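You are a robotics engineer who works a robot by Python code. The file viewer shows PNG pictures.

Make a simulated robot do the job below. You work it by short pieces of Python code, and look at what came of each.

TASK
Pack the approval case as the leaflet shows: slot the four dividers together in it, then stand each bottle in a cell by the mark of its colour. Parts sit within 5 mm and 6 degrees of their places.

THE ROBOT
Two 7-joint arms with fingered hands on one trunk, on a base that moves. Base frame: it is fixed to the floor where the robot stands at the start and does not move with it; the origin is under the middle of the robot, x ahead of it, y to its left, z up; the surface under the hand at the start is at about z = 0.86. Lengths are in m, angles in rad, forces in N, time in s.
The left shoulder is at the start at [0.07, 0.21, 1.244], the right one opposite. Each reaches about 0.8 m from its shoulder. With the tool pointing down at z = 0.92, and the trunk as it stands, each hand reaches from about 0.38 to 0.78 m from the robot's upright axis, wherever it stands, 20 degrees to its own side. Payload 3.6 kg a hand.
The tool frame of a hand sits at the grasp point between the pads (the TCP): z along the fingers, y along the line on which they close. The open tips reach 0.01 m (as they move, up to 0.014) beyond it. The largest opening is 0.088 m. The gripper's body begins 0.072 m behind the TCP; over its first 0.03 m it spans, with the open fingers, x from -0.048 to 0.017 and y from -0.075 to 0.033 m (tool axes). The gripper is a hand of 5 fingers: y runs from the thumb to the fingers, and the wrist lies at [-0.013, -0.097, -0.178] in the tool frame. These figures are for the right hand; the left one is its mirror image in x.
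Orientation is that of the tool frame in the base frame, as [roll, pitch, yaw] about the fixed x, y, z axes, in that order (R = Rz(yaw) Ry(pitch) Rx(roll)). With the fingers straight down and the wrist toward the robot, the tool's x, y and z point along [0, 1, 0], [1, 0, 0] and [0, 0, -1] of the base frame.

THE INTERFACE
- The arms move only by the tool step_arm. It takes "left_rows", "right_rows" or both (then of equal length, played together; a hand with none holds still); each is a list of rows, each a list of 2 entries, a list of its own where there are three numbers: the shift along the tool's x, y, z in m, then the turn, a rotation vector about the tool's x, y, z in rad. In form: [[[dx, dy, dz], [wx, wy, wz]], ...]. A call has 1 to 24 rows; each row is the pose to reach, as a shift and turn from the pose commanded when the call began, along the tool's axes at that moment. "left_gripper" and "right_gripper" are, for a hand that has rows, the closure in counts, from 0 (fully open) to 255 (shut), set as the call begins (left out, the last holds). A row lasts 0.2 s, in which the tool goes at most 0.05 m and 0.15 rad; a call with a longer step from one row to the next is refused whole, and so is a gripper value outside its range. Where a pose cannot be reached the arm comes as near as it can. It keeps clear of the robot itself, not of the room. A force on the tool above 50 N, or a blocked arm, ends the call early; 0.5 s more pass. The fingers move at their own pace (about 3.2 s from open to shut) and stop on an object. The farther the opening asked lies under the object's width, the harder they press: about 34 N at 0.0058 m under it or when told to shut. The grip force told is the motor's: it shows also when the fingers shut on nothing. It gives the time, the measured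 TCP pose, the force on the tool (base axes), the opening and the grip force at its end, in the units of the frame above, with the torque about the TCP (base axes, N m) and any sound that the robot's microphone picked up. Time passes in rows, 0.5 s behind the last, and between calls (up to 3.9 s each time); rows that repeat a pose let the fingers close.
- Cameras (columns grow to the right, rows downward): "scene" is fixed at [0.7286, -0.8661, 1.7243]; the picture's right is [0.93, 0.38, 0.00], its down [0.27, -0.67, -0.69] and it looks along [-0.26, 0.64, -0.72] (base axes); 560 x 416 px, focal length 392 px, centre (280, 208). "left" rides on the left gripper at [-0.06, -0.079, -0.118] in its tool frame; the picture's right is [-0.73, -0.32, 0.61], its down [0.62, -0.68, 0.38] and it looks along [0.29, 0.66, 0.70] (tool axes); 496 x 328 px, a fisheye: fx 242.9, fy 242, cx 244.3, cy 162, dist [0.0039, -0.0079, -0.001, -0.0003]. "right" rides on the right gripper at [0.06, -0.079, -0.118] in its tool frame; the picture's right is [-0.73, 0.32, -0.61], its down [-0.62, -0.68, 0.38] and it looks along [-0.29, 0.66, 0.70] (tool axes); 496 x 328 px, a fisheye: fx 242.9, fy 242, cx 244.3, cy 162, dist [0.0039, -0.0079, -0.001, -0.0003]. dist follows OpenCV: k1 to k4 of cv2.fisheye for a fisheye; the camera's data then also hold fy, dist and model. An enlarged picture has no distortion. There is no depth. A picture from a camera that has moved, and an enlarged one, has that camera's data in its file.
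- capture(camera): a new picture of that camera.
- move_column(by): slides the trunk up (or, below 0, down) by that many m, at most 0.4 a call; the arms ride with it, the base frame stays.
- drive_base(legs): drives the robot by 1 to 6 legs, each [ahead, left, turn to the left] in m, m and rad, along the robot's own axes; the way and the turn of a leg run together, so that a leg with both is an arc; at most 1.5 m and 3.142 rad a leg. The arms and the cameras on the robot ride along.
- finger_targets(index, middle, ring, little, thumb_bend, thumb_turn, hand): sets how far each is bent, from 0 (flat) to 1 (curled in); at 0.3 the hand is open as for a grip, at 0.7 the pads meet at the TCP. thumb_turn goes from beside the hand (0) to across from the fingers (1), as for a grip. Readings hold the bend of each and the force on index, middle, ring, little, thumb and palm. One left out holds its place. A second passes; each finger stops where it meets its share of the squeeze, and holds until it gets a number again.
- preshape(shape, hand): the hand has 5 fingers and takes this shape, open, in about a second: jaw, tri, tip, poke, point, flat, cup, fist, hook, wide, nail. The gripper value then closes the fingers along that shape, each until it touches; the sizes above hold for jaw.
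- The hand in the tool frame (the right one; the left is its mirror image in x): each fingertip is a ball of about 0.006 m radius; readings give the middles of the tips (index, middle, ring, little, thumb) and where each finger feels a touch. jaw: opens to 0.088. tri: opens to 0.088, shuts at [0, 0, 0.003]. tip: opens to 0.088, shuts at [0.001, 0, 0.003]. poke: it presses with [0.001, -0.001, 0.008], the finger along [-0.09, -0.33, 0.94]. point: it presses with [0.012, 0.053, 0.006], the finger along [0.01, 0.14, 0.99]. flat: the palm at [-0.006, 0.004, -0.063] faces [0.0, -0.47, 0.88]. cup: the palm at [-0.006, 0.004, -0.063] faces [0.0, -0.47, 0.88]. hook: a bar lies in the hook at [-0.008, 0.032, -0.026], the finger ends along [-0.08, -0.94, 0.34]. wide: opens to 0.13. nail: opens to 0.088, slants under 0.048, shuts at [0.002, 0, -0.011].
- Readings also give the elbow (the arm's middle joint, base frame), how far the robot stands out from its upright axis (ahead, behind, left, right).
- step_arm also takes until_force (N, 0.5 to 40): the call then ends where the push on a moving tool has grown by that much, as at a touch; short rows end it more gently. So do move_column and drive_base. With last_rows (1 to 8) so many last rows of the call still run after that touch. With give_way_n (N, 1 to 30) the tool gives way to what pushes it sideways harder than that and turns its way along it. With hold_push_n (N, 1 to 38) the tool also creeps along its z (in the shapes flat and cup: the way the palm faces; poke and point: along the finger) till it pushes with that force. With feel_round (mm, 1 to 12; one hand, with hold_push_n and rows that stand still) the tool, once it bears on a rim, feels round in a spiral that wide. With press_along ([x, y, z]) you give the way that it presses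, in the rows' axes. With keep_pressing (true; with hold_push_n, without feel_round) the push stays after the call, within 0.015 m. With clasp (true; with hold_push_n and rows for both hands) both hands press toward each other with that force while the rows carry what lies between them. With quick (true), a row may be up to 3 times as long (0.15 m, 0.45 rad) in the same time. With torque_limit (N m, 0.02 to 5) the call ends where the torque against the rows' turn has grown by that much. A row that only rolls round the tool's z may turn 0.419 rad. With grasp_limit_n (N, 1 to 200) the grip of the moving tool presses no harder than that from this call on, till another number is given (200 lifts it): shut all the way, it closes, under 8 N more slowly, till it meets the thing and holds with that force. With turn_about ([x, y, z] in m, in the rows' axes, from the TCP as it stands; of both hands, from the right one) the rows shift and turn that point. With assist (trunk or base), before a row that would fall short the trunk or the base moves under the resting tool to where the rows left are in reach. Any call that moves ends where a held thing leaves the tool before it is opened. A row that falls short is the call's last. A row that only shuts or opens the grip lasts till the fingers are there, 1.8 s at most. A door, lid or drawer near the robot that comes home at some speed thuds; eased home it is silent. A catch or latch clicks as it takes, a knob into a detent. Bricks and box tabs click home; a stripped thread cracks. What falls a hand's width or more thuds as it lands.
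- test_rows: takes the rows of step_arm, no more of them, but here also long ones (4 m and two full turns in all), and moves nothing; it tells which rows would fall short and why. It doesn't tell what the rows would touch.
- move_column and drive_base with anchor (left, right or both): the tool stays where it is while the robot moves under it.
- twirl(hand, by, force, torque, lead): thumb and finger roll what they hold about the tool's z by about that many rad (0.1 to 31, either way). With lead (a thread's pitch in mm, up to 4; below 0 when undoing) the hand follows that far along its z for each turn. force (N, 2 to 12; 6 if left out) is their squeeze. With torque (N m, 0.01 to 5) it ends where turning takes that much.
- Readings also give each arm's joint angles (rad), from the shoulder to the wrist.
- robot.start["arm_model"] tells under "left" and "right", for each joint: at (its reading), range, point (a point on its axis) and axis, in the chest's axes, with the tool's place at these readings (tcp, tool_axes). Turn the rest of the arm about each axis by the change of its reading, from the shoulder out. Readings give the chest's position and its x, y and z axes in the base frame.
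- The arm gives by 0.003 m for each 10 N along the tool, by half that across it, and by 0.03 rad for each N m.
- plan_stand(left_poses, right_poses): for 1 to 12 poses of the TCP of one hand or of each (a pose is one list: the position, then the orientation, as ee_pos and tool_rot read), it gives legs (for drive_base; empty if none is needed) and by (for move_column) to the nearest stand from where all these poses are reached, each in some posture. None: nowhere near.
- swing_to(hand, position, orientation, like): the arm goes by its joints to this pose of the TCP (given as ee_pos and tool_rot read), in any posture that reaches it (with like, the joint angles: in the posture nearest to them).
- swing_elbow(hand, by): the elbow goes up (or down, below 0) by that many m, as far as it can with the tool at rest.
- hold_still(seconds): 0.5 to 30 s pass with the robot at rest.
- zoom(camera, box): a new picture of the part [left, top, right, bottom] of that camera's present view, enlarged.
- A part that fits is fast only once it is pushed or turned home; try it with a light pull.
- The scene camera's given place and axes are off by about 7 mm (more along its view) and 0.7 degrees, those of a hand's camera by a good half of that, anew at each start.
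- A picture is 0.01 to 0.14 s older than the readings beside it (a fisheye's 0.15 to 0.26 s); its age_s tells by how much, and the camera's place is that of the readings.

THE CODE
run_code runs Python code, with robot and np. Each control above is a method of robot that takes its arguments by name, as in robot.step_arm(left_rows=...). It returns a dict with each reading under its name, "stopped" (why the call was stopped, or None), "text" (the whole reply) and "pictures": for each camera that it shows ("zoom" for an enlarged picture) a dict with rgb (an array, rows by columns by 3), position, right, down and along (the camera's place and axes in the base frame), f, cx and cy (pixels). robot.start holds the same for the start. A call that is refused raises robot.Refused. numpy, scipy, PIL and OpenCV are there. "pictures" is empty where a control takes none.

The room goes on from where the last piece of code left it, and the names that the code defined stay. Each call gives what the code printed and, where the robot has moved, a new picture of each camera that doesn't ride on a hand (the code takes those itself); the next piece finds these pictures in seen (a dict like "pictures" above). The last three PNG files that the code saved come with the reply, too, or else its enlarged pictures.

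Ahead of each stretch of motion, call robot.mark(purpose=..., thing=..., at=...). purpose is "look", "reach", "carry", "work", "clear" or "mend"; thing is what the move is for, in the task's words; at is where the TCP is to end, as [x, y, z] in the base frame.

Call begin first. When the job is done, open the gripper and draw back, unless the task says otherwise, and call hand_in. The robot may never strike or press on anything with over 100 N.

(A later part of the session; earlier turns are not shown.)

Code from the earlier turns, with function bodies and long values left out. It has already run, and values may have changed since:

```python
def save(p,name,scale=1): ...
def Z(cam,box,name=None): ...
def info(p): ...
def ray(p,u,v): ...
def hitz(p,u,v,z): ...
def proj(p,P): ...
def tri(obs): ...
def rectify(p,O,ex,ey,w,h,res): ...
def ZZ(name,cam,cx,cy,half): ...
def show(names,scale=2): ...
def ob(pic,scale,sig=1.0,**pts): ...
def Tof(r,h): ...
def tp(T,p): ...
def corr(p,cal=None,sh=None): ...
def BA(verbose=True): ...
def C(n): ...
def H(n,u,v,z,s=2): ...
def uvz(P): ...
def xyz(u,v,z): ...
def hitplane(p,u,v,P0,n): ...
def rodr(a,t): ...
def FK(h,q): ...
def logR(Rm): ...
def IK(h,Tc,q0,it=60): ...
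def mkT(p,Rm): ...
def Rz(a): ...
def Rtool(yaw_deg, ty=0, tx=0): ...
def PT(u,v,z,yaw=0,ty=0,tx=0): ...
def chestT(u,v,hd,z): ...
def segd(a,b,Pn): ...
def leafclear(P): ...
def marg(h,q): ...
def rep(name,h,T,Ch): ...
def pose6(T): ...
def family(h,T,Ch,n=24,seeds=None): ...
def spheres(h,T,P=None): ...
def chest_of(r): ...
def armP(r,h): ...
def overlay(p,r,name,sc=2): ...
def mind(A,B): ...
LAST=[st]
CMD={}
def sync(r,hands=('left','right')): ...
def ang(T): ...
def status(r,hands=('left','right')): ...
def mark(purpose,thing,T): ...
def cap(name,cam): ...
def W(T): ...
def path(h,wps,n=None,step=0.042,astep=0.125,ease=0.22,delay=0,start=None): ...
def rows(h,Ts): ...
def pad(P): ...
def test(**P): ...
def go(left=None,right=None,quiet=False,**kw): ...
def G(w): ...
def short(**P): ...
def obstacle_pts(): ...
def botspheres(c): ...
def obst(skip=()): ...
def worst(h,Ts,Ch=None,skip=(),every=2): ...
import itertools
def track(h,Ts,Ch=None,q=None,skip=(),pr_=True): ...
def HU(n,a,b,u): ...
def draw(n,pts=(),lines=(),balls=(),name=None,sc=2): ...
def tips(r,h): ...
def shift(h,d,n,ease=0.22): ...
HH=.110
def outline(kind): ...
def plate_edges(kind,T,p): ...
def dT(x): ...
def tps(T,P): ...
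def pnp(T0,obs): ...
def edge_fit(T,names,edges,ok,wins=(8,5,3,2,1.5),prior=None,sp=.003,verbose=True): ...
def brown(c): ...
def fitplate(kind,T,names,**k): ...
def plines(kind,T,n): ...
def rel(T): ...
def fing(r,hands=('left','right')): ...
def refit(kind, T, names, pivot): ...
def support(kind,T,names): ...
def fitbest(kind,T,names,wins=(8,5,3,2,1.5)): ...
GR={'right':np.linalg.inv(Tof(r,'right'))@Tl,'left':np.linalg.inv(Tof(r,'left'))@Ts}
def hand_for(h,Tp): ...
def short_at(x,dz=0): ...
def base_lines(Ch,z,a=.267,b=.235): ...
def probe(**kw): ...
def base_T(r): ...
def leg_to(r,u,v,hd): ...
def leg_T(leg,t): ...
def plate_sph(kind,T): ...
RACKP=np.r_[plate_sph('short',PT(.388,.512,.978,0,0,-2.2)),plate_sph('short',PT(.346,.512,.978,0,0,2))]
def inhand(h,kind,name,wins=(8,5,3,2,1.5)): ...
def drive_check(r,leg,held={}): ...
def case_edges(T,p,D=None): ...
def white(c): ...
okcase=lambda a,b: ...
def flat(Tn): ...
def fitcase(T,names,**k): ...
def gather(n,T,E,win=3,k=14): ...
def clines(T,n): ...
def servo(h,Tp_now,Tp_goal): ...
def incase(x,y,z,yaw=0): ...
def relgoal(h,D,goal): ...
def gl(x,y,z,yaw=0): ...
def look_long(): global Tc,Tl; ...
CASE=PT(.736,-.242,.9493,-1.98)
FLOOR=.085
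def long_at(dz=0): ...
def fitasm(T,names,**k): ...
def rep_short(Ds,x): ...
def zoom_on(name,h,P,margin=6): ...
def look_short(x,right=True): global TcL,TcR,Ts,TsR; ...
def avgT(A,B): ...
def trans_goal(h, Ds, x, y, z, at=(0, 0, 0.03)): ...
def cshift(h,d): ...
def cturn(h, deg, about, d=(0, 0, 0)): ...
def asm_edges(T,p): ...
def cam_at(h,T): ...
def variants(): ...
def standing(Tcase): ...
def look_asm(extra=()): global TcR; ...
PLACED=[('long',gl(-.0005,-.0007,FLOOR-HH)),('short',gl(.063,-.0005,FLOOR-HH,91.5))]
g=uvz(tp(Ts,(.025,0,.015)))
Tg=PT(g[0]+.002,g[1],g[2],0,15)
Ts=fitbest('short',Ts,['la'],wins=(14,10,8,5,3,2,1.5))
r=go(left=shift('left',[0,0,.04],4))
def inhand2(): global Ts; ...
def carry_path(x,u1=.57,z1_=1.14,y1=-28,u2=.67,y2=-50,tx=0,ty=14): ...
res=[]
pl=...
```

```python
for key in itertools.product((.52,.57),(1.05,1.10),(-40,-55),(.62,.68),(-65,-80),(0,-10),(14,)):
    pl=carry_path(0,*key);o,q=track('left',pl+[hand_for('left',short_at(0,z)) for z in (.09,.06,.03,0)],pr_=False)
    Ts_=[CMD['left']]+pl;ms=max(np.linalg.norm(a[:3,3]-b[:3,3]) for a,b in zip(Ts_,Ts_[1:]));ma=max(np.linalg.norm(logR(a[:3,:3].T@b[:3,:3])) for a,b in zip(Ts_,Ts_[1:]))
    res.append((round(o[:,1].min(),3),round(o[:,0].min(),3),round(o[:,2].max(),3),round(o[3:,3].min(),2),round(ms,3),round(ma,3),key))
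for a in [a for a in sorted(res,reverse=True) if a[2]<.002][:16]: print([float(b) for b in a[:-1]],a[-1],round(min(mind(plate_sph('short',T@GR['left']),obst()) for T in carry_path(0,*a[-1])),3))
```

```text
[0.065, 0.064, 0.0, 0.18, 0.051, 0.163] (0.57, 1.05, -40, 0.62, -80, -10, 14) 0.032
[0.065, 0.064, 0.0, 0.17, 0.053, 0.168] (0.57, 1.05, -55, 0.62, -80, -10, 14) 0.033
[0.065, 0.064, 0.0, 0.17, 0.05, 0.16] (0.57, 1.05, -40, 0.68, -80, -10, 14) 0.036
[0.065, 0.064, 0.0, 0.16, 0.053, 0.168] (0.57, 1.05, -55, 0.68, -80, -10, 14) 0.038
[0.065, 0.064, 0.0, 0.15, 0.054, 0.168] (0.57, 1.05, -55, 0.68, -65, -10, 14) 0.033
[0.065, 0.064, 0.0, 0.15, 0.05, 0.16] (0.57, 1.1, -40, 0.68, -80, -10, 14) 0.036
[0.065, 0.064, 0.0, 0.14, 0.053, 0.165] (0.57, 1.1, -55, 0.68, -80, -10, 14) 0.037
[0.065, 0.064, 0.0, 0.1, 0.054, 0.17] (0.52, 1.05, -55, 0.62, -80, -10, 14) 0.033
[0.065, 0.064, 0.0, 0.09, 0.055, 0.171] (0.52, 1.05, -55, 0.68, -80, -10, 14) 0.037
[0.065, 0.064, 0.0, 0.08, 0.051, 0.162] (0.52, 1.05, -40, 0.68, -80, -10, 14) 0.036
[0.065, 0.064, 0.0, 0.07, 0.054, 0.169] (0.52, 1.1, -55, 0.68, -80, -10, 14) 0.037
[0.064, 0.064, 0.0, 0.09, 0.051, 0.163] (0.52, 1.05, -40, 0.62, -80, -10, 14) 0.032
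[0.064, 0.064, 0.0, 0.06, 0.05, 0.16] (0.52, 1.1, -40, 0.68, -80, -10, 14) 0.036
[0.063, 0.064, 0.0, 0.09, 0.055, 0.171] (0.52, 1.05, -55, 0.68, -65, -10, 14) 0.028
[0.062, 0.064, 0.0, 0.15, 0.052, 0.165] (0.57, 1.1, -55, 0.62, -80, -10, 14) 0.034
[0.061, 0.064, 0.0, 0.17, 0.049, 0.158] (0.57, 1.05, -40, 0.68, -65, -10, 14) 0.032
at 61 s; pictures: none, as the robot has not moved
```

```python
def carry_path(x,u1=.57,z1_=1.07,y1=-40,u2=.68,y2=-74,tx=-8,ty=14,dz=.135,ease=.09):
    w=W(hand_for('left',short_at(x,dz)));a=W(CMD['left'])
    return path('left',[a+[.04,-.008,.022,-4,0,0],(u1,.38,z1_,y1,ty,tx),(u2,.19,1.165,y2,ty,tx),(.735,-.06,1.17,w[3]+3,w[4],w[5]),w+[0,.025,.03,0,0,0],w],n=24,ease=ease)
def steps(h,P):
    Ts_=[CMD[h]]+P;return max(np.linalg.norm(a[:3,3]-b[:3,3]) for a,b in zip(Ts_,Ts_[1:])),max(np.linalg.norm(logR(a[:3,:3].T@b[:3,:3])) for a,b in zip(Ts_,Ts_[1:]))
pl=carry_path(0);print(steps('left',pl))
o,q=track('left',pl+[hand_for('left',short_at(0,z)) for z in (.09,.06,.03,0)],pr_=False);print(o.min(0),o[:,2].max(),q)
s_=short(left=pl);print(s_,min(mind(plate_sph('short',T@GR['left']),obst()) for T in pl))
if s_[1]==['every row is in reach'] and o[:,1].min()>.04:
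    r=go(left=pl);sync(r,['left']);fing(r,['left'])
    def look_short(x):
        global Ts,TcL,TcR,TsR
        Ts=inhand('left','short','la',(12,8,5,3,2,1.5))
        zoom_on('lb','left',tps(CASE,[(x+.08,.067,0),(x+.08,-.067,0),(x-.04,.067,0),(x-.04,-.067,0)]))
        TcL=fitasm(CASE,['la','lb'],wins=(10,6,4,3,2),verbose=False);DsL=np.linalg.inv(TcL)@Ts;print(' left cam: case',W(TcL));rep_short(DsL,x)
        draw('lb',lines=plines('short',Ts,'lb')+[tps(TcL,e) for e in asm_edges(TcL,C('lb'))])
        look_asm()
        zoom_on('rb','right',tps(Ts,[(-.0615,0,0),(.0615,0,0),(-.0615,0,HH+.03),(.0615,0,HH+.03)]),10)
        TsR=fitplate('short',TcR@DsL,['rb'],wins=(14,10,8,5,3,2,1.5));DsR=np.linalg.inv(TcR)@TsR;print(' right cam:');rep_short(DsR,x)
        draw('rb',lines=plines('short',TsR,'rb')+clines(TcR,'rb'))
        DL=PLACED[0][1];print(' slot',(tp(DL,(x,0,0))*1000).round(1),(tp(DL,(x,0,.056))*1000).round(1))
        return DsL,DsR
    DsL,DsR=look_short(0)
```

```text
(np.float64(0.04460904946929765), np.float64(0.1415483487637439))
[0.064  0.0628 0.     0.0416] 0.00014434127021341735 [ 1.2616  0.258  -1.6693  1.012   1.7162 -0.6157 -0.8538]
(24, ['every row is in reach']) 0.0357377737467221
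  err left [-3.2  0.9  0.1] mm [-0.33 -0.25  0.  ] deg
["left joints allow a turn about the tool's z of: [0.873, -2.618]"]
t 67.7 stopped None base [ 0.161 -0.077] -15.2 chest z 1.3218 []
  left [ 0.7552 -0.2414  1.0964] [-93.26  13.87  -1.12] F [-0.5 -0.4  0.2] M [-0.02 -0.01 -0.03] w 0.0 g 2.4 ff [1.3, 1.4, 0.1, 0.1, 2.7, 0.1]
     q [1.515, 0.387, -1.644, 1.304, 1.686, -0.771, -0.599] elbow [0.591 0.118 1.303] leaf clr 0.125
left bend [0.69, 0.7, 0.67, 0.65, 0.7, 1.0] ff [1.3, 1.4, 0.1, 0.1, 2.7, 0.1] 
  tips [[-0.0052, 0.0071, 0.0033], [0.0091, 0.0059, 0.0031], [0.0237, 0.0103, 0.0], [0.0356, 0.0133, -0.009], [0.001, -0.0055, 0.0032]] 
  touch [[-0.006, 0.0025, 0.003], [0.0073, 0.0016, 0.0034], None, None, [0.0015, -0.0011, 0.0032]]
support 0.93 edges [(203, 0.11)] sd mm/deg [0.03 0.05 0.06] [0.02 0.02 0.03]
left in hand [-19.83   1.58 -17.38 -13.39  -2.24   0.92] change [-0.97  0.34  0.76  0.19 -0.69  0.15]
 left cam: case [ 0.7365 -0.2421  0.9468 -1.897   0.0195 -0.1709]
   top [   0.6   -4.3 -161.8] mouth [  0.2  -3.8 -51.8] slot end [   0.4   -4.  -107.8] corners [array([ -0.4, -65.3, -51.5]), array([  0.9,  57.7, -52.1])] ang [ 0.27 -0.62 -0.2 ]
edges [(176, 0.05)] sd mm/deg [0.22 0.05 0.12] [0.06 0.04 0.03]
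case [ 0.7351 -0.2427  0.9513 -1.8114 -0.037  -0.092 ]
long [ -0.4  -0.4 -24.9] [-0.22 -0.7  -0.35]
short [ 62.2  -1.3 -25. ] [0.   0.97 0.08]
edges [(198, 0.06)] sd mm/deg [0.07 0.16 0.05] [0.06 0.02 0.05]
 right cam:
   top [   1.5   -4.4 -159.9] mouth [  0.6  -3.4 -49.9] slot end [   1.    -3.9 -105.9] corners [array([ -0. , -64.9, -49.3]), array([  1.2,  58.1, -50.5])] ang [ 0.54 -0.56 -0.45]
 slot [ -0.4  -0.4 -24.9] [-0.6 -0.1 31.1]
at 68 s; pictures: scene, d_lb.png, d_rc.png, d_rb.png
```

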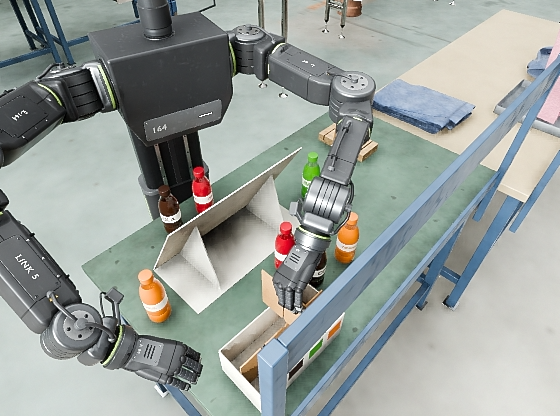

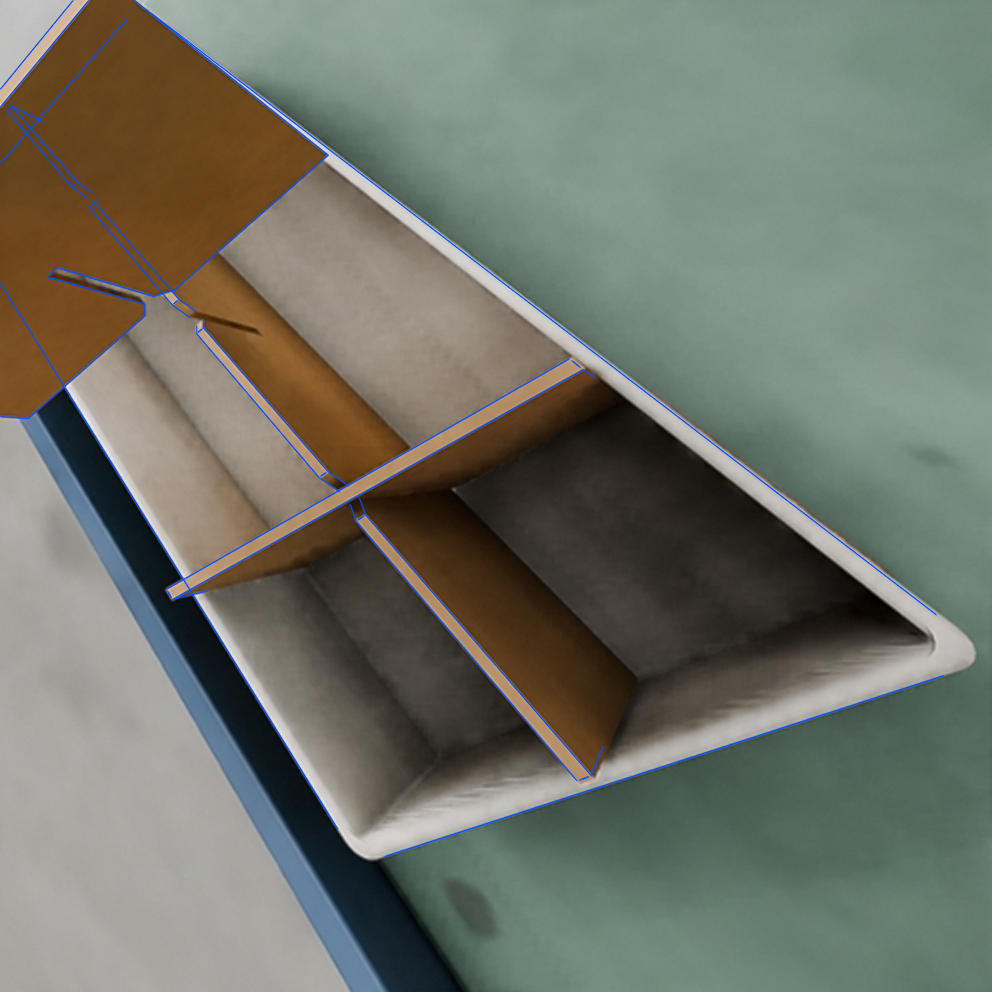

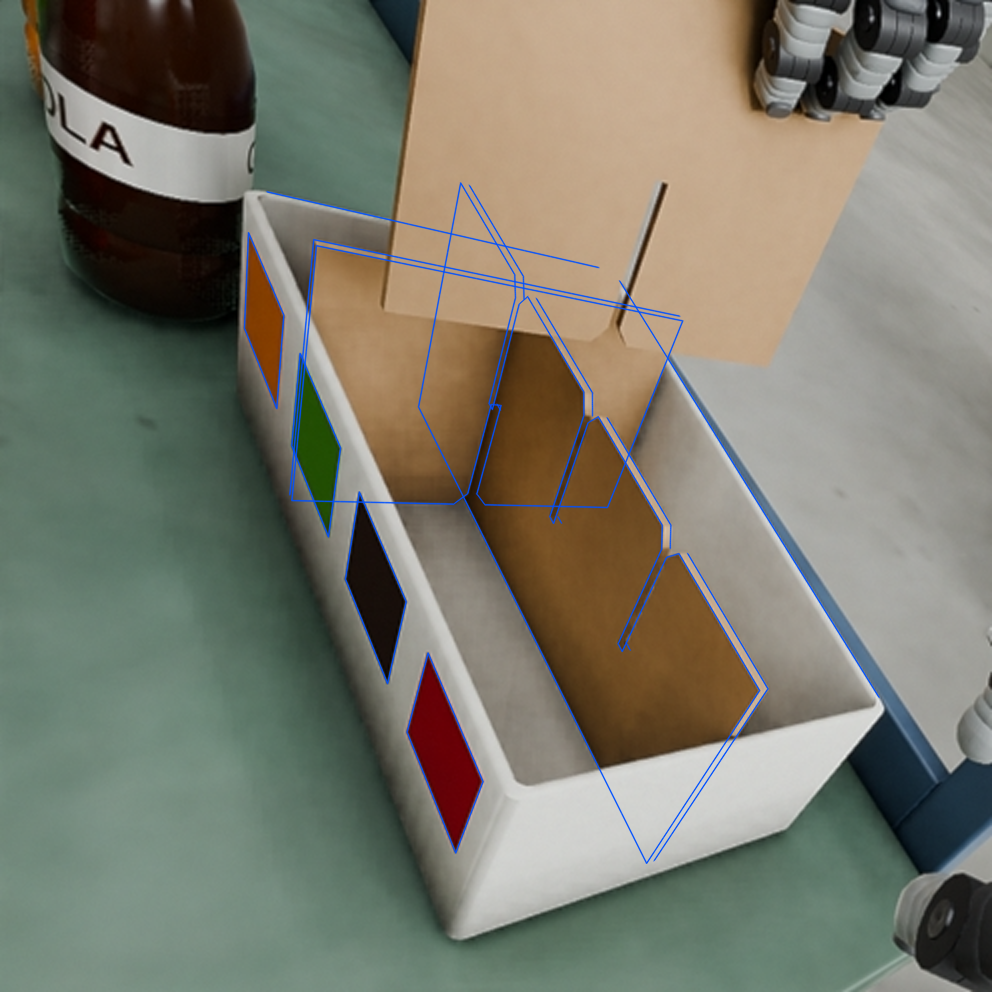

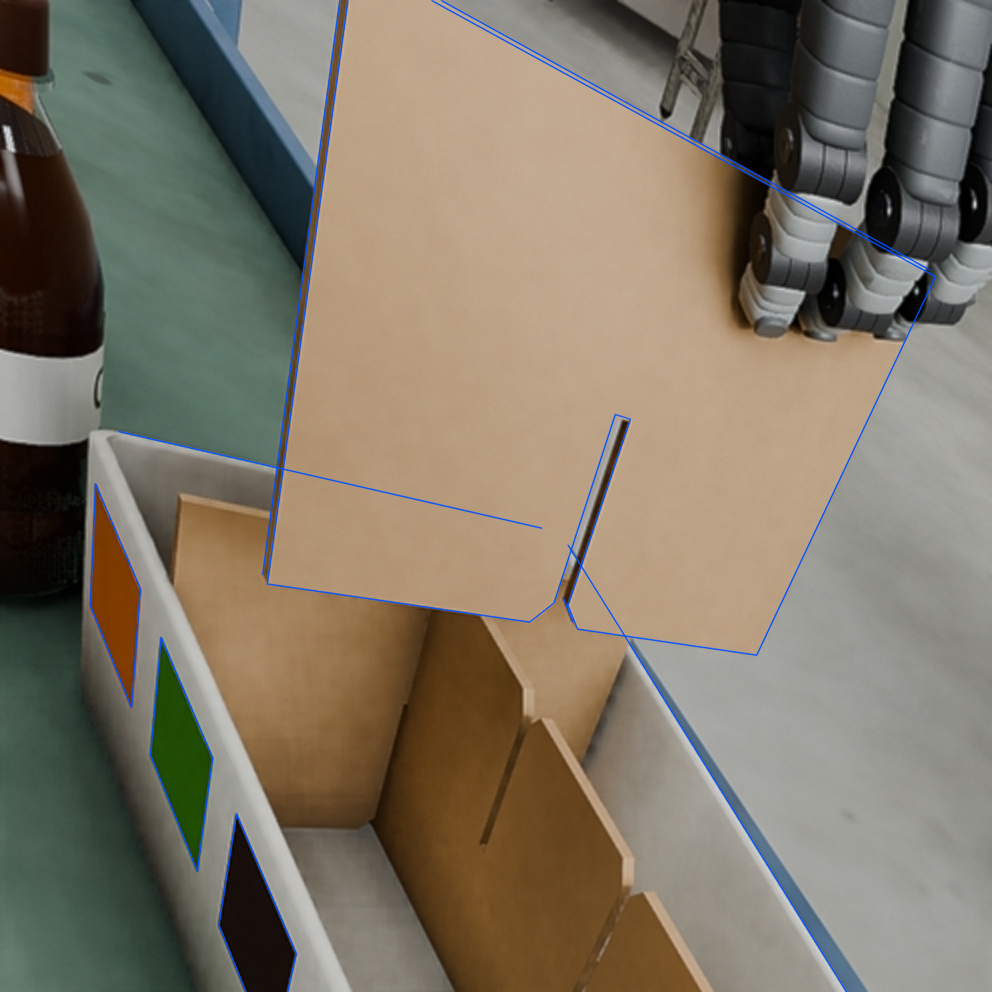

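```python
Ds=avgT(DsL,DsR)
pl=[relgoal('left',Ds,gl(-.0004,-.0002,-HH+z,90)) for z in (-.038,-.026,-.014,-.005,-.005)]
r=go(left=pl,until_force=3);sync(r,['left'])
DsL,DsR=look_short(0)
```

```text
err left [-0.9 -1.8  1.9] mm [0.02 0.04 0.04] deg
["left joints allow a turn about the tool's z of: [0.698, -0.175]"]
t 70.0 stopped None base [ 0.161 -0.077] -15.2 chest z 1.3209 []
  left [ 0.7583 -0.245   1.0523] [-93.89  13.41  -0.78] F [ 0.4 -0.3 -0.5] M [ 0.01 -0.01 -0.03] w 0.0 g 2.6 ff [1.3, 1.4, 0.0, 0.1, 2.7, 0.0]
     q [1.443, 0.346, -1.669, 1.218, 1.702, -0.723, -0.679] elbow [0.588 0.105 1.281] leaf clr 0.108
support 0.92 edges [(201, 0.09)] sd mm/deg [0.02 0.05 0.06] [0.02 0.02 0.03]
left in hand [-18.26   3.33 -17.09 -13.44  -2.16   0.92] change [ 1.52  1.81 -0.11 -0.06  0.08 -0.01]
 left cam: case [ 0.7367 -0.244   0.9461 -1.8786  0.4263  0.1903]
   top [  -1.7   -0.7 -118.7] mouth [-2.2 -0.4 -8.7] slot end [ -2.   -0.5 -64.7] corners [array([ -2.2, -61.9,  -8.5]), array([-2.3, 61.1, -8.8])] ang [ 0.13  0.04 -0.27]
edges [(159, 0.06)] sd mm/deg [0.22 0.05 0.12] [0.06 0.04 0.03]
case [ 0.735  -0.2427  0.9513 -1.8207 -0.0221 -0.1158]
long [ -0.   -0.1 -24.7] [-0.01 -0.84 -0.25]
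short [ 61.6  -1.3 -25. ] [-0.01  1.55  0.35]
edges [(203, 0.05)] sd mm/deg [0.07 0.16 0.08] [0.05 0.02 0.05]
 right cam:
   top [  -1.2   -0.2 -117. ] mouth [-1.3 -0.1 -7. ] slot end [ -1.2  -0.2 -63. ] corners [array([ -1.3, -61.6,  -6.9]), array([-1.3, 61.4, -7.1])] ang [ 0.09  0.   -0.05]
 slot [ -0.   -0.1 -24.7] [-0.   0.1 31.3]
at 70 s; pictures: scene, d_lb.png, d_rc.png, d_rb.png
```

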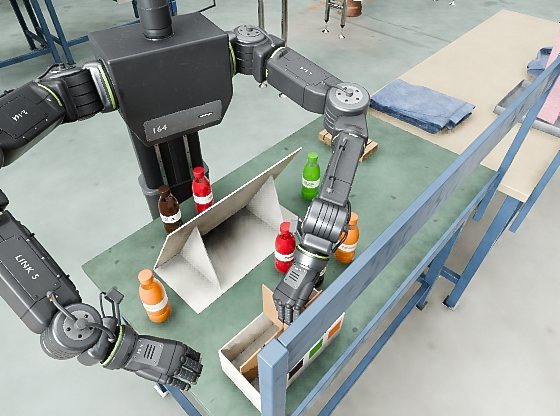

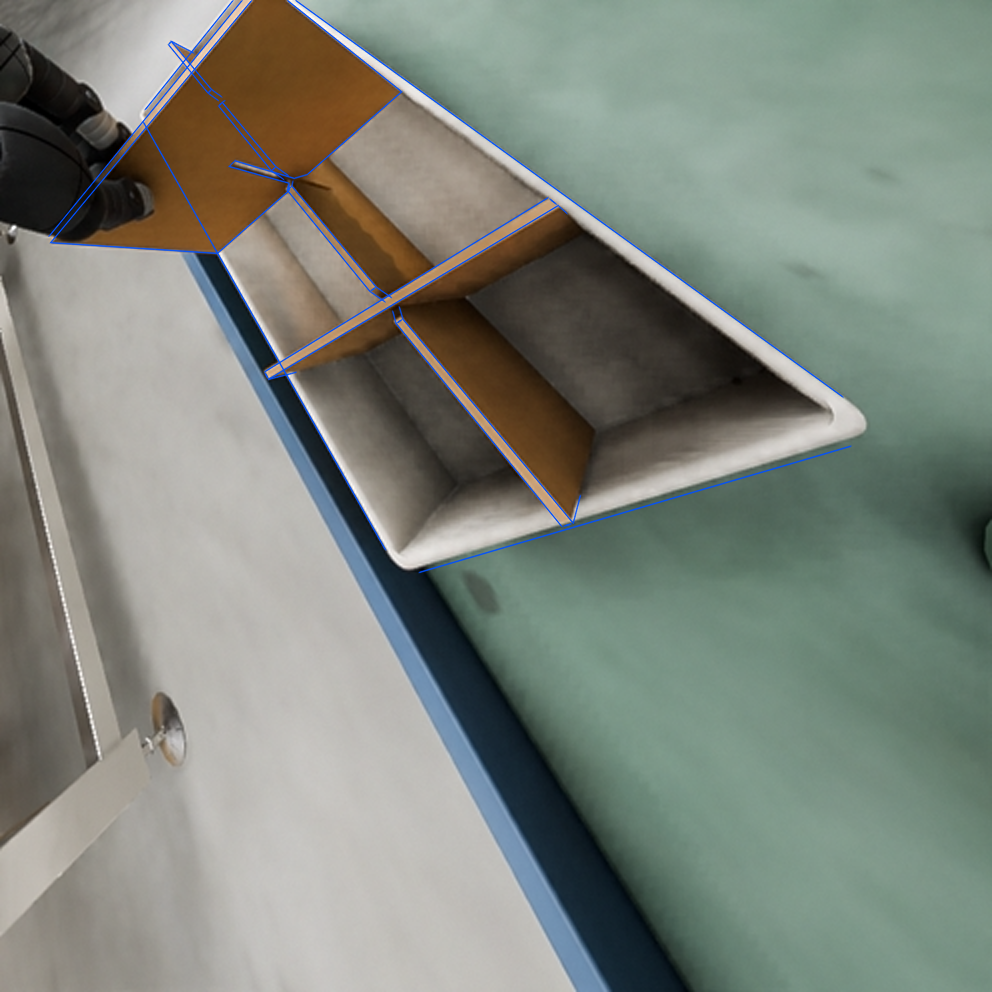

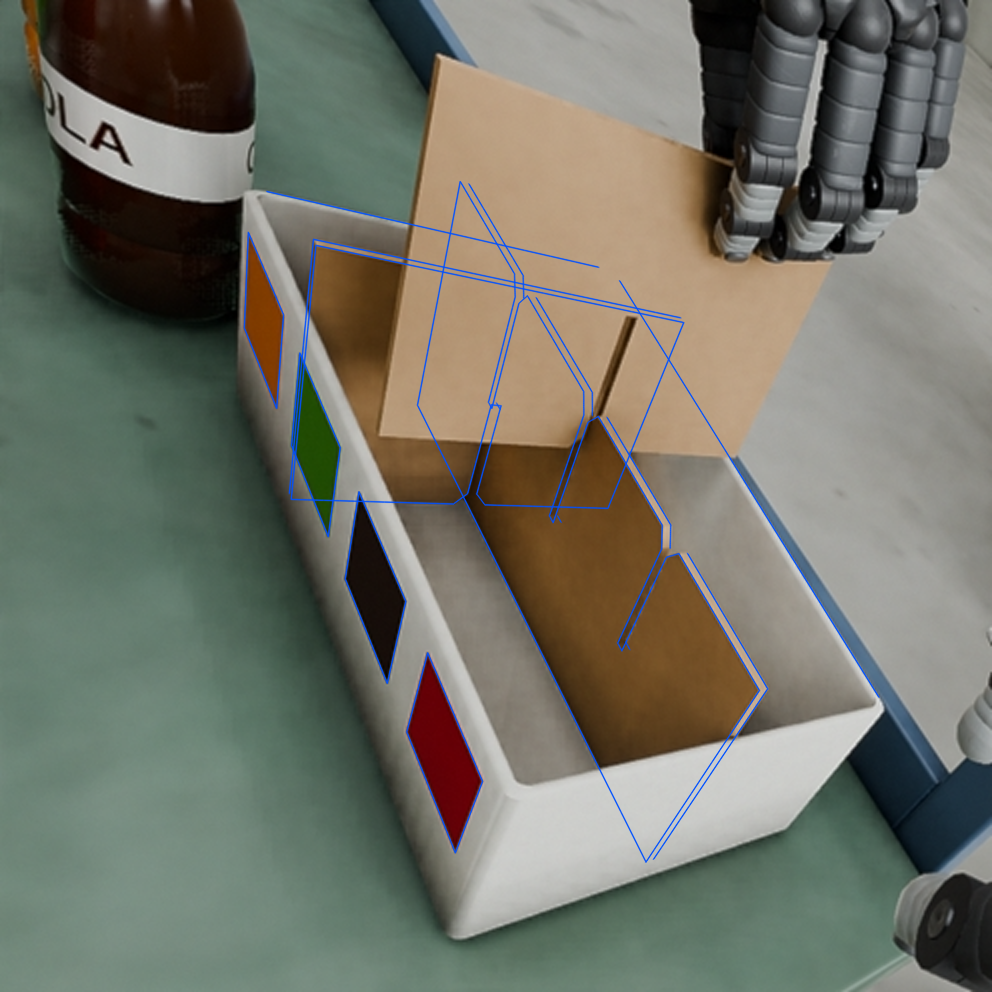

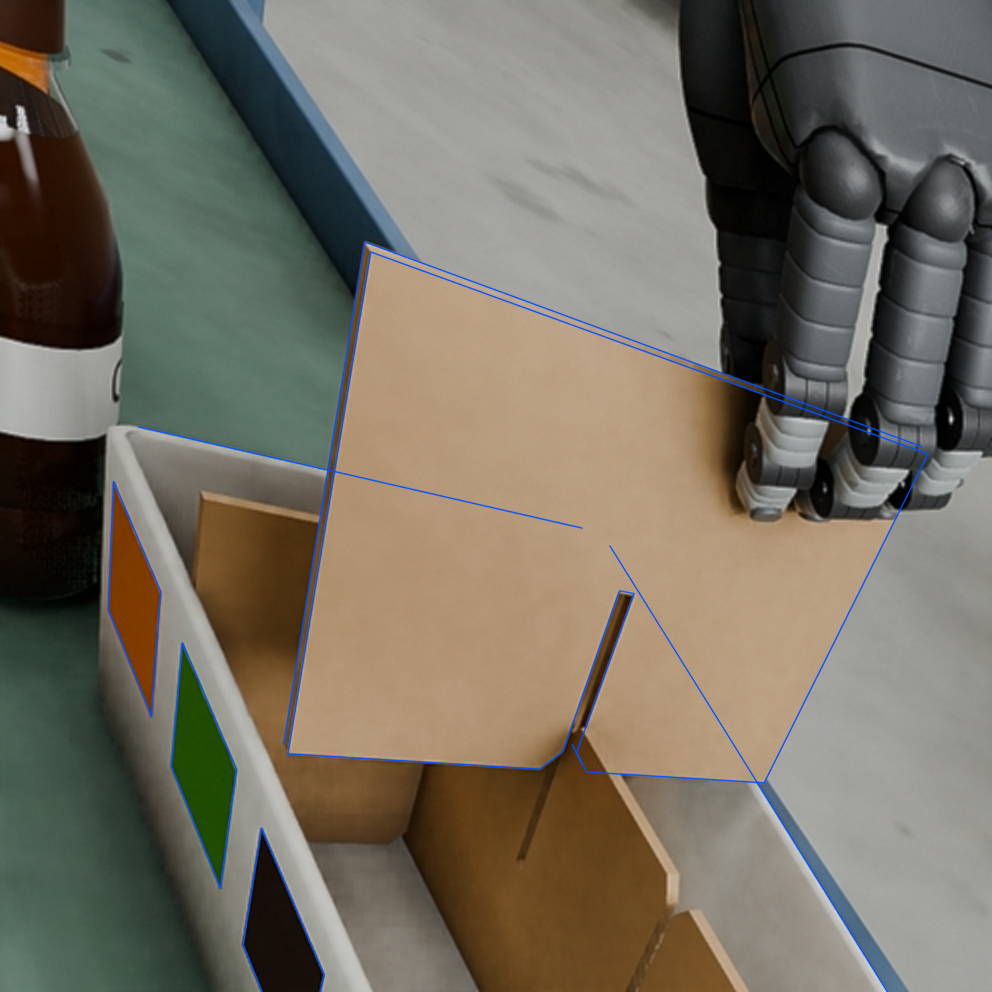

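```python
Ds=DsR
pl=[trans_goal('left',Ds,-.0003,-.0002,z) for z in (0,.012,.024,.036,.048,.06)]
r=go(left=pl,until_force=3);sync(r,['left']);fing(r,['left'])
DsL,DsR=look_short(0)
```

```text
err left [ 0.7  0.2 -0.1] mm [0. 0. 0.] deg
["left joints allow a turn about the tool's z of: [0.698, -0.175]"]
t 73.3 stopped None base [ 0.161 -0.077] -15.2 chest z 1.322 []
  left [ 0.759  -0.2439  0.9852] [-93.89  13.41  -0.78] F [-0.3 -0.8 -0.7] M [0.04 0.01 0.02] w 0.0 g 2.3 ff [1.3, 1.4, 0.0, 0.1, 2.7, 0.1]
     q [1.323, 0.3, -1.681, 1.103, 1.707, -0.641, -0.791] elbow [0.582 0.094 1.246] leaf clr 0.081
left bend [0.69, 0.7, 0.67, 0.65, 0.7, 1.0] ff [1.3, 1.4, 0.0, 0.1, 2.7, 0.1] 
  tips [[-0.0052, 0.0071, 0.0033], [0.0091, 0.0059, 0.0031], [0.0237, 0.0103, 0.0], [0.0356, 0.0133, -0.009], [0.001, -0.0055, 0.0032]] 
  touch [[-0.005, 0.0021, 0.0037], [0.0084, 0.0015, 0.0035], None, None, [0.0005, -0.0012, 0.0032]]
support 0.77 edges [(156, 0.14)] sd mm/deg [0.03 0.06 0.07] [0.02 0.02 0.03]
left in hand [-17.72   2.09 -18.69 -13.66  -2.41   0.82] change [ 0.2  -1.26 -1.67 -0.22 -0.25 -0.08]
 left cam: case [ 0.7365 -0.2425  0.9476 -1.7722 -0.2148  0.5274]
   top [ -1.9   0.4 -51.7] mouth [-1.4  0.9 58.3] slot end [-1.7  0.7  2.3] corners [array([ -1.5, -60.6,  58.6]), array([-1.3, 62.4, 58.1])] ang [ 0.25 -0.11  0.29]
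edges [(179, 0.06)] sd mm/deg [0.2  0.05 0.11] [0.05 0.03 0.03]
case [ 0.7351 -0.2427  0.9513 -1.8119 -0.024  -0.1471]
long [ -0.4   0.1 -25. ] [-0.24 -0.7  -0.01]
short [ 61.8  -1.1 -25. ] [0.   1.37 0.37]
edges [(117, 0.14)] sd mm/deg [0.17 0.42 0.3 ] [0.1  0.05 0.09]
 right cam:
   top [ -0.9   0.8 -54.4] mouth [-2.4 -0.7 55.5] slot end [-1.6  0.1 -0.4] corners [array([ -3. , -62.2,  54.7]), array([-1.7, 60.8, 56.4])] ang [-0.8  -0.59 -0.75]
 slot [ -0.4   0.1 -25. ] [-0.6  0.1 31. ]
at 73 s; pictures: scene, d_lb.png, d_rc.png, d_rb.png
```

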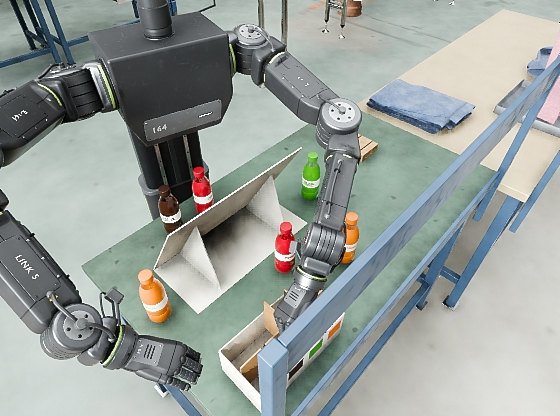

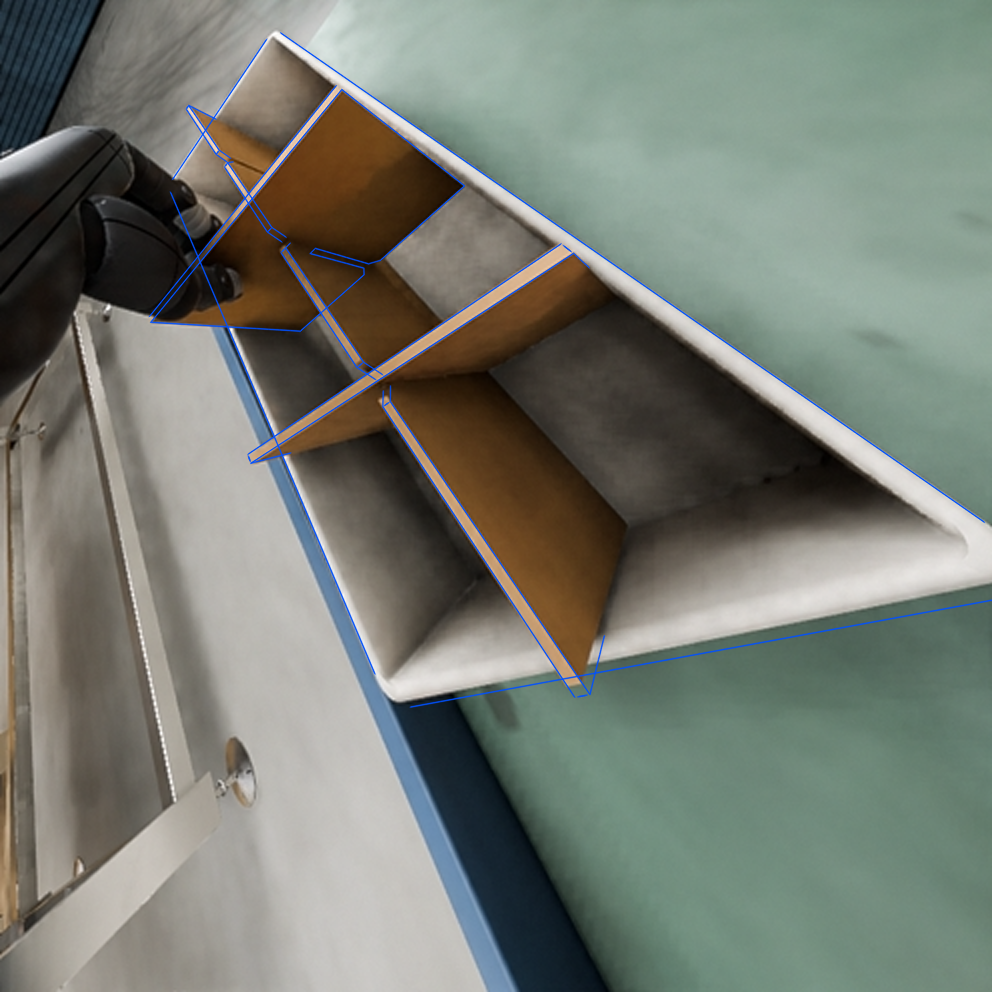

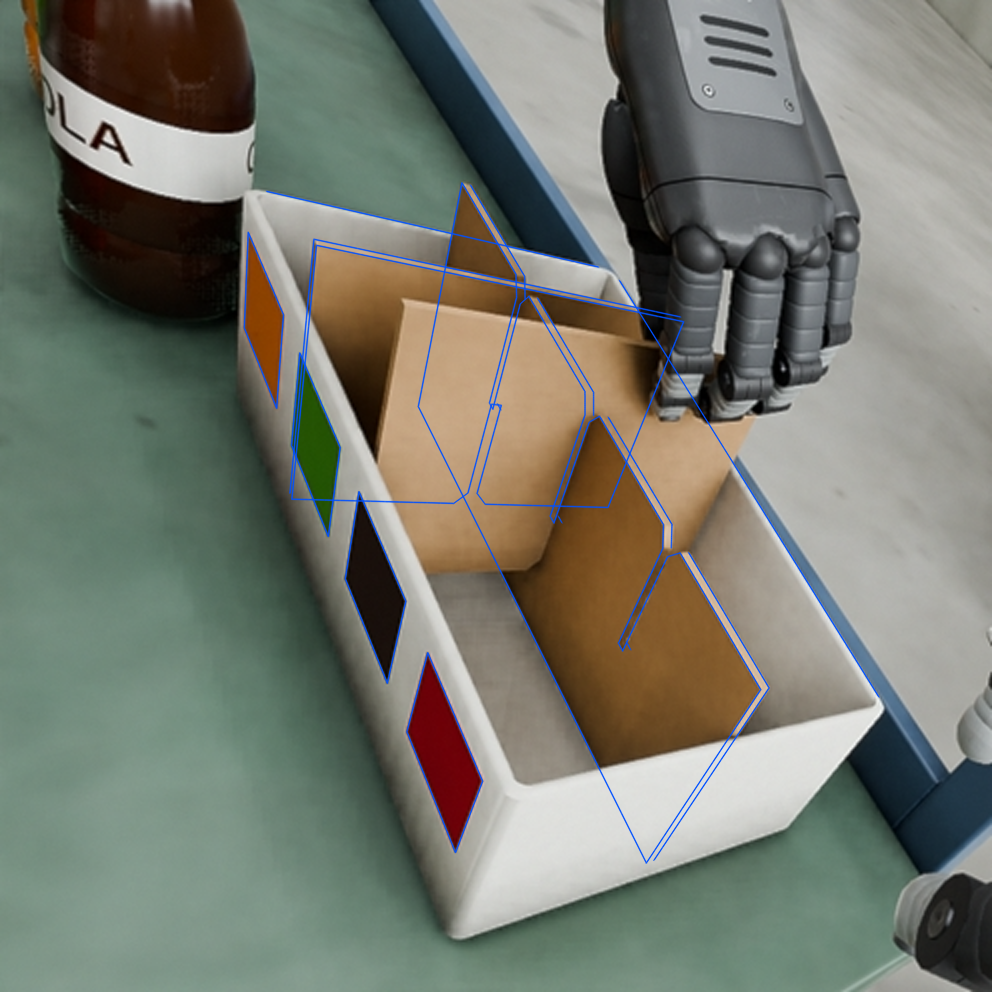

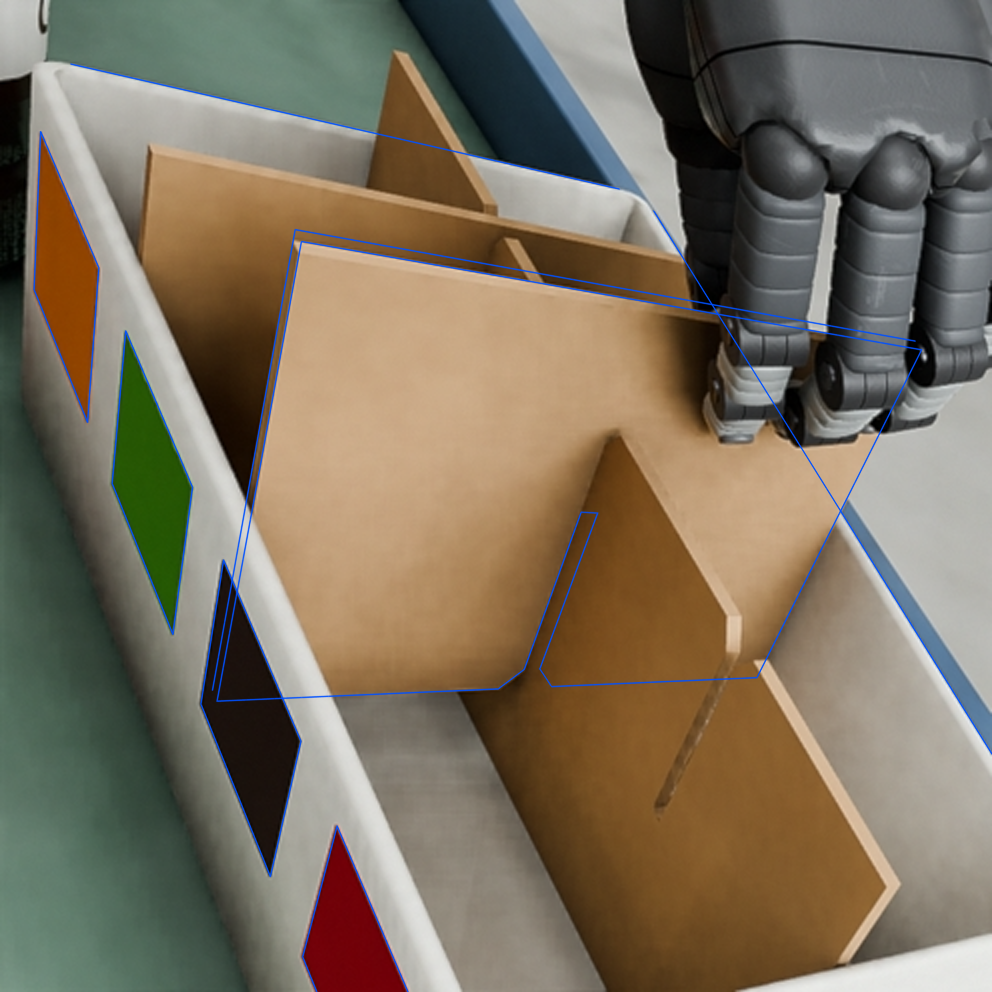

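```python
pl=[cshift('left',(0,0,z)) for z in (.01,.019,.024,.0262)]
r=go(left=pl,until_force=3);sync(r,['left']);fing(r,['left'])
PLACED.append(('short',gl(-.0005,0,FLOOR-HH,90)))
look_asm();Ts=inhand('left','short','la');print(W(Ts))
ZZ('rb','right',130,95,50);show(['rb'])
```

```text
err left [ 0.9 -0.6  0.5] mm [-0.   -0.06 -0.06] deg
["left joints allow a turn about the tool's z of: [0.524, -0.175]"]
t 74.8 stopped None base [ 0.161 -0.077] -15.2 chest z 1.3221 []
  left [ 0.7599 -0.2445  0.9595] [-93.95  13.46  -0.78] F [-1.  -0.2  2.3] M [ 0.01 -0.02 -0.02] w 0.0 g 3.4 ff [1.4, 1.6, 0.0, 0.0, 3.0, 0.0]
     q [1.262, 0.269, -1.662, 1.03, 1.714, -0.62, -0.859] elbow [0.573 0.084 1.228] leaf clr 0.066
left bend [0.7, 0.7, 0.67, 0.65, 0.7, 1.0] ff [1.4, 1.6, 0.0, 0.0, 3.0, 0.0] 
  tips [[-0.0052, 0.0071, 0.0033], [0.0091, 0.0059, 0.0031], [0.0237, 0.0103, 0.0], [0.0356, 0.0133, -0.009], [0.001, -0.0055, 0.0032]] 
  touch [[-0.0058, 0.0016, 0.0025], [0.0078, 0.0006, 0.0033], None, None, [0.0007, -0.0012, 0.0032]]
edges [(175, 0.07)] sd mm/deg [0.2  0.05 0.12] [0.05 0.03 0.03]
case [ 0.7353 -0.2427  0.9514 -1.8122 -0.0178 -0.1673]
long [ -0.4   0.1 -25. ] [-0.24 -0.71 -0.07]
short [ 62.2  -0.  -25. ] [-0.    4.03  0.42]
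short [ -0.3   1.4 -26. ] [-0.8   0.15 -0.25]
support 0.69 edges [(130, 0.16)] sd mm/deg [0.03 0.08 0.09] [0.04 0.02 0.05]
left in hand [-18.57   1.59 -18.58 -14.02  -2.35   0.94] change [-0.78 -0.53  0.32 -0.36  0.06  0.13]
[  0.7375  -0.2443   0.9733 -91.7857  -0.5806   0.2014]
at 75 s; pictures: scene, d_rc.png, v0_rb.png
```

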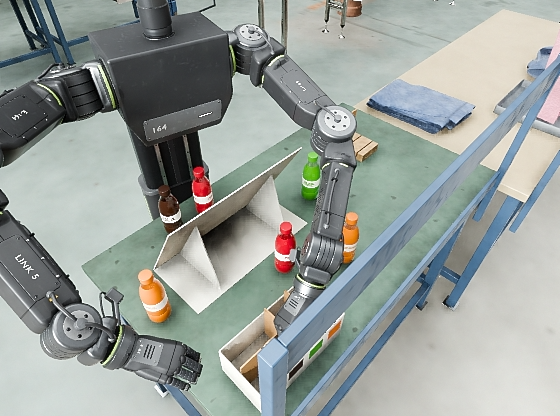

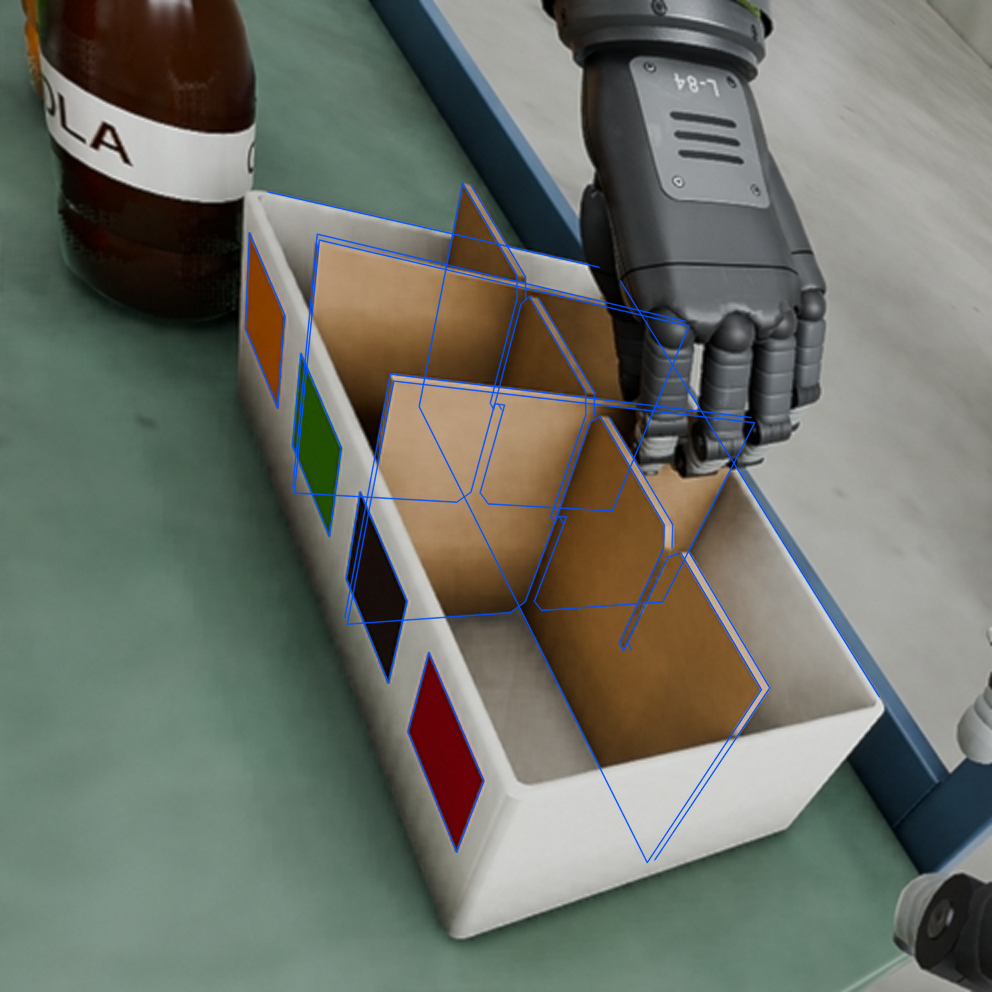

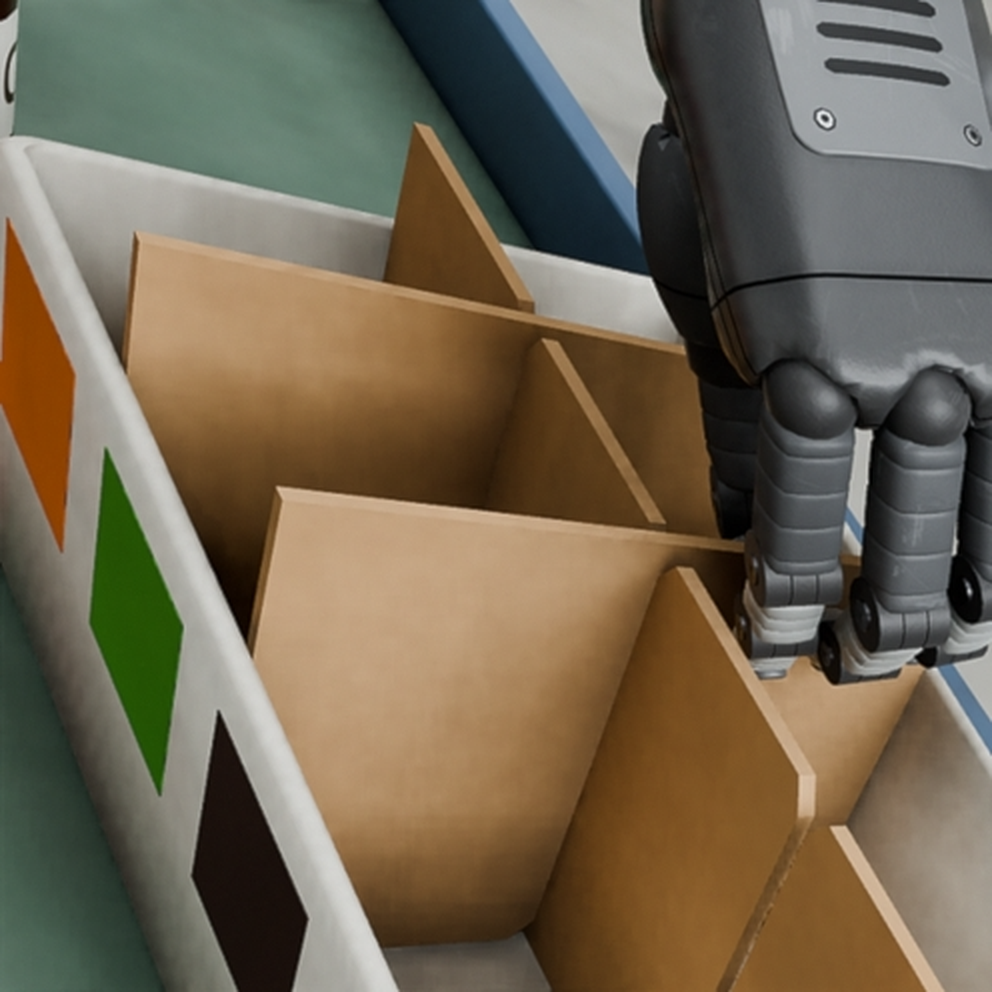

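```python
mark('clear','second cross divider',cshift('left',(0,0,-.04)))
r=go(left=[CMD['left']],left_gripper=G(.024),quiet=True);sync(r,['left'])
w1=W(CMD['left'])
pl=path('left',[w1+[0,0,.04,0,0,0],(.74,-.18,1.07,-91,13,0),(.675,.05,1.10,-66,13,0),(.55,.33,1.075,-30,14,0),(.385,.515,1.04,-3,15,0),(.342,.537,1.01,0,15,0)],n=24,ease=.11)
print(steps('left',pl));s_=short(left=pl);print(s_,short(left=pl[1::2]+[PT(.343,.537,z,0,15) for z in (.985,.96,1.005)]))
o,q=track('left',pl,pr_=False);print(o.min(0),q)
if s_[1]==['every row is in reach']:
    mark('reach','third cross divider',PT(.343,.537,.963))
    r=go(left=pl);sync(r,['left'])
    cap('law','left');ZZ('la','left',320,160,100)
    Ts=fitbest('short',PT(.346,.512,.978,0,0,2),['la'],wins=(10,8,5,3,2,1.5));print('sh2',W(Ts));draw('la',lines=plines('short',Ts,'la'))
    PLACED[1]=('short',gl(.0625,-.0008,FLOOR-HH,91.2));PLACED[2]=('short',gl(-.0005,0,FLOOR-HH,90));look_asm()
```

```text
err left [ 0.7  0.3 -1.7] mm [0.06 0.11 0.13] deg
["left joints allow a turn about the tool's z of: [0.524, -0.175]"]
t 75.6 stopped None base [ 0.161 -0.077] -15.2 chest z 1.322 []
(np.float64(0.04695970738830947), np.float64(0.09714455844376314))
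(24, ['every row is in reach']) (15, ['every row is in reach'])
[0.0667 0.0654 0.     0.    ] [ 1.2268  2.5656 -2.1503  1.7872  2.8623 -0.2543 -1.7882]
  err left [-0.4  5.4  0.4] mm [-0.16 -0.09 -0.29] deg
["left joints allow a turn about the tool's z of: [2.793, 0.0]"]
t 81.3 stopped None base [ 0.161 -0.077] -15.2 chest z 1.321 []
  left [0.3416 0.5424 1.0104] [-0.27 14.84 -0.09] F [-0.4  0.5 -1.5] M [ 0.01  0.   -0.02] w 0.0237 g 0.0 ff [0.0, 0.1, 0.0, 0.1, 0.0, 0.1]
     q [1.234, 2.56, -2.149, 1.765, 2.859, -0.274, -1.787] elbow [0.104 0.352 1.388] leaf clr 0.218
support 0.91 edges [(170, 0.08)] sd mm/deg [0.03 0.07 0.11] [0.04 0.03 0.04]
sh2 [ 0.3456  0.5127  0.9782  0.3983 -0.0737  2.1237]
edges [(197, 0.05)] sd mm/deg [0.19 0.05 0.11] [0.05 0.03 0.02]
case [ 0.7352 -0.2421  0.9494 -1.7915 -0.0103 -0.1114]
long [ -0.7   0.1 -25. ] [-0.19 -0.68 -0.11]
short [ 62.6  -0.7 -24.6] [-0.01  1.26  0.42]
short [ -1.2   0.6 -25. ] [-0.14  0.    0.01]
at 81 s; pictures: scene, d_la.png, d_rc.png
```

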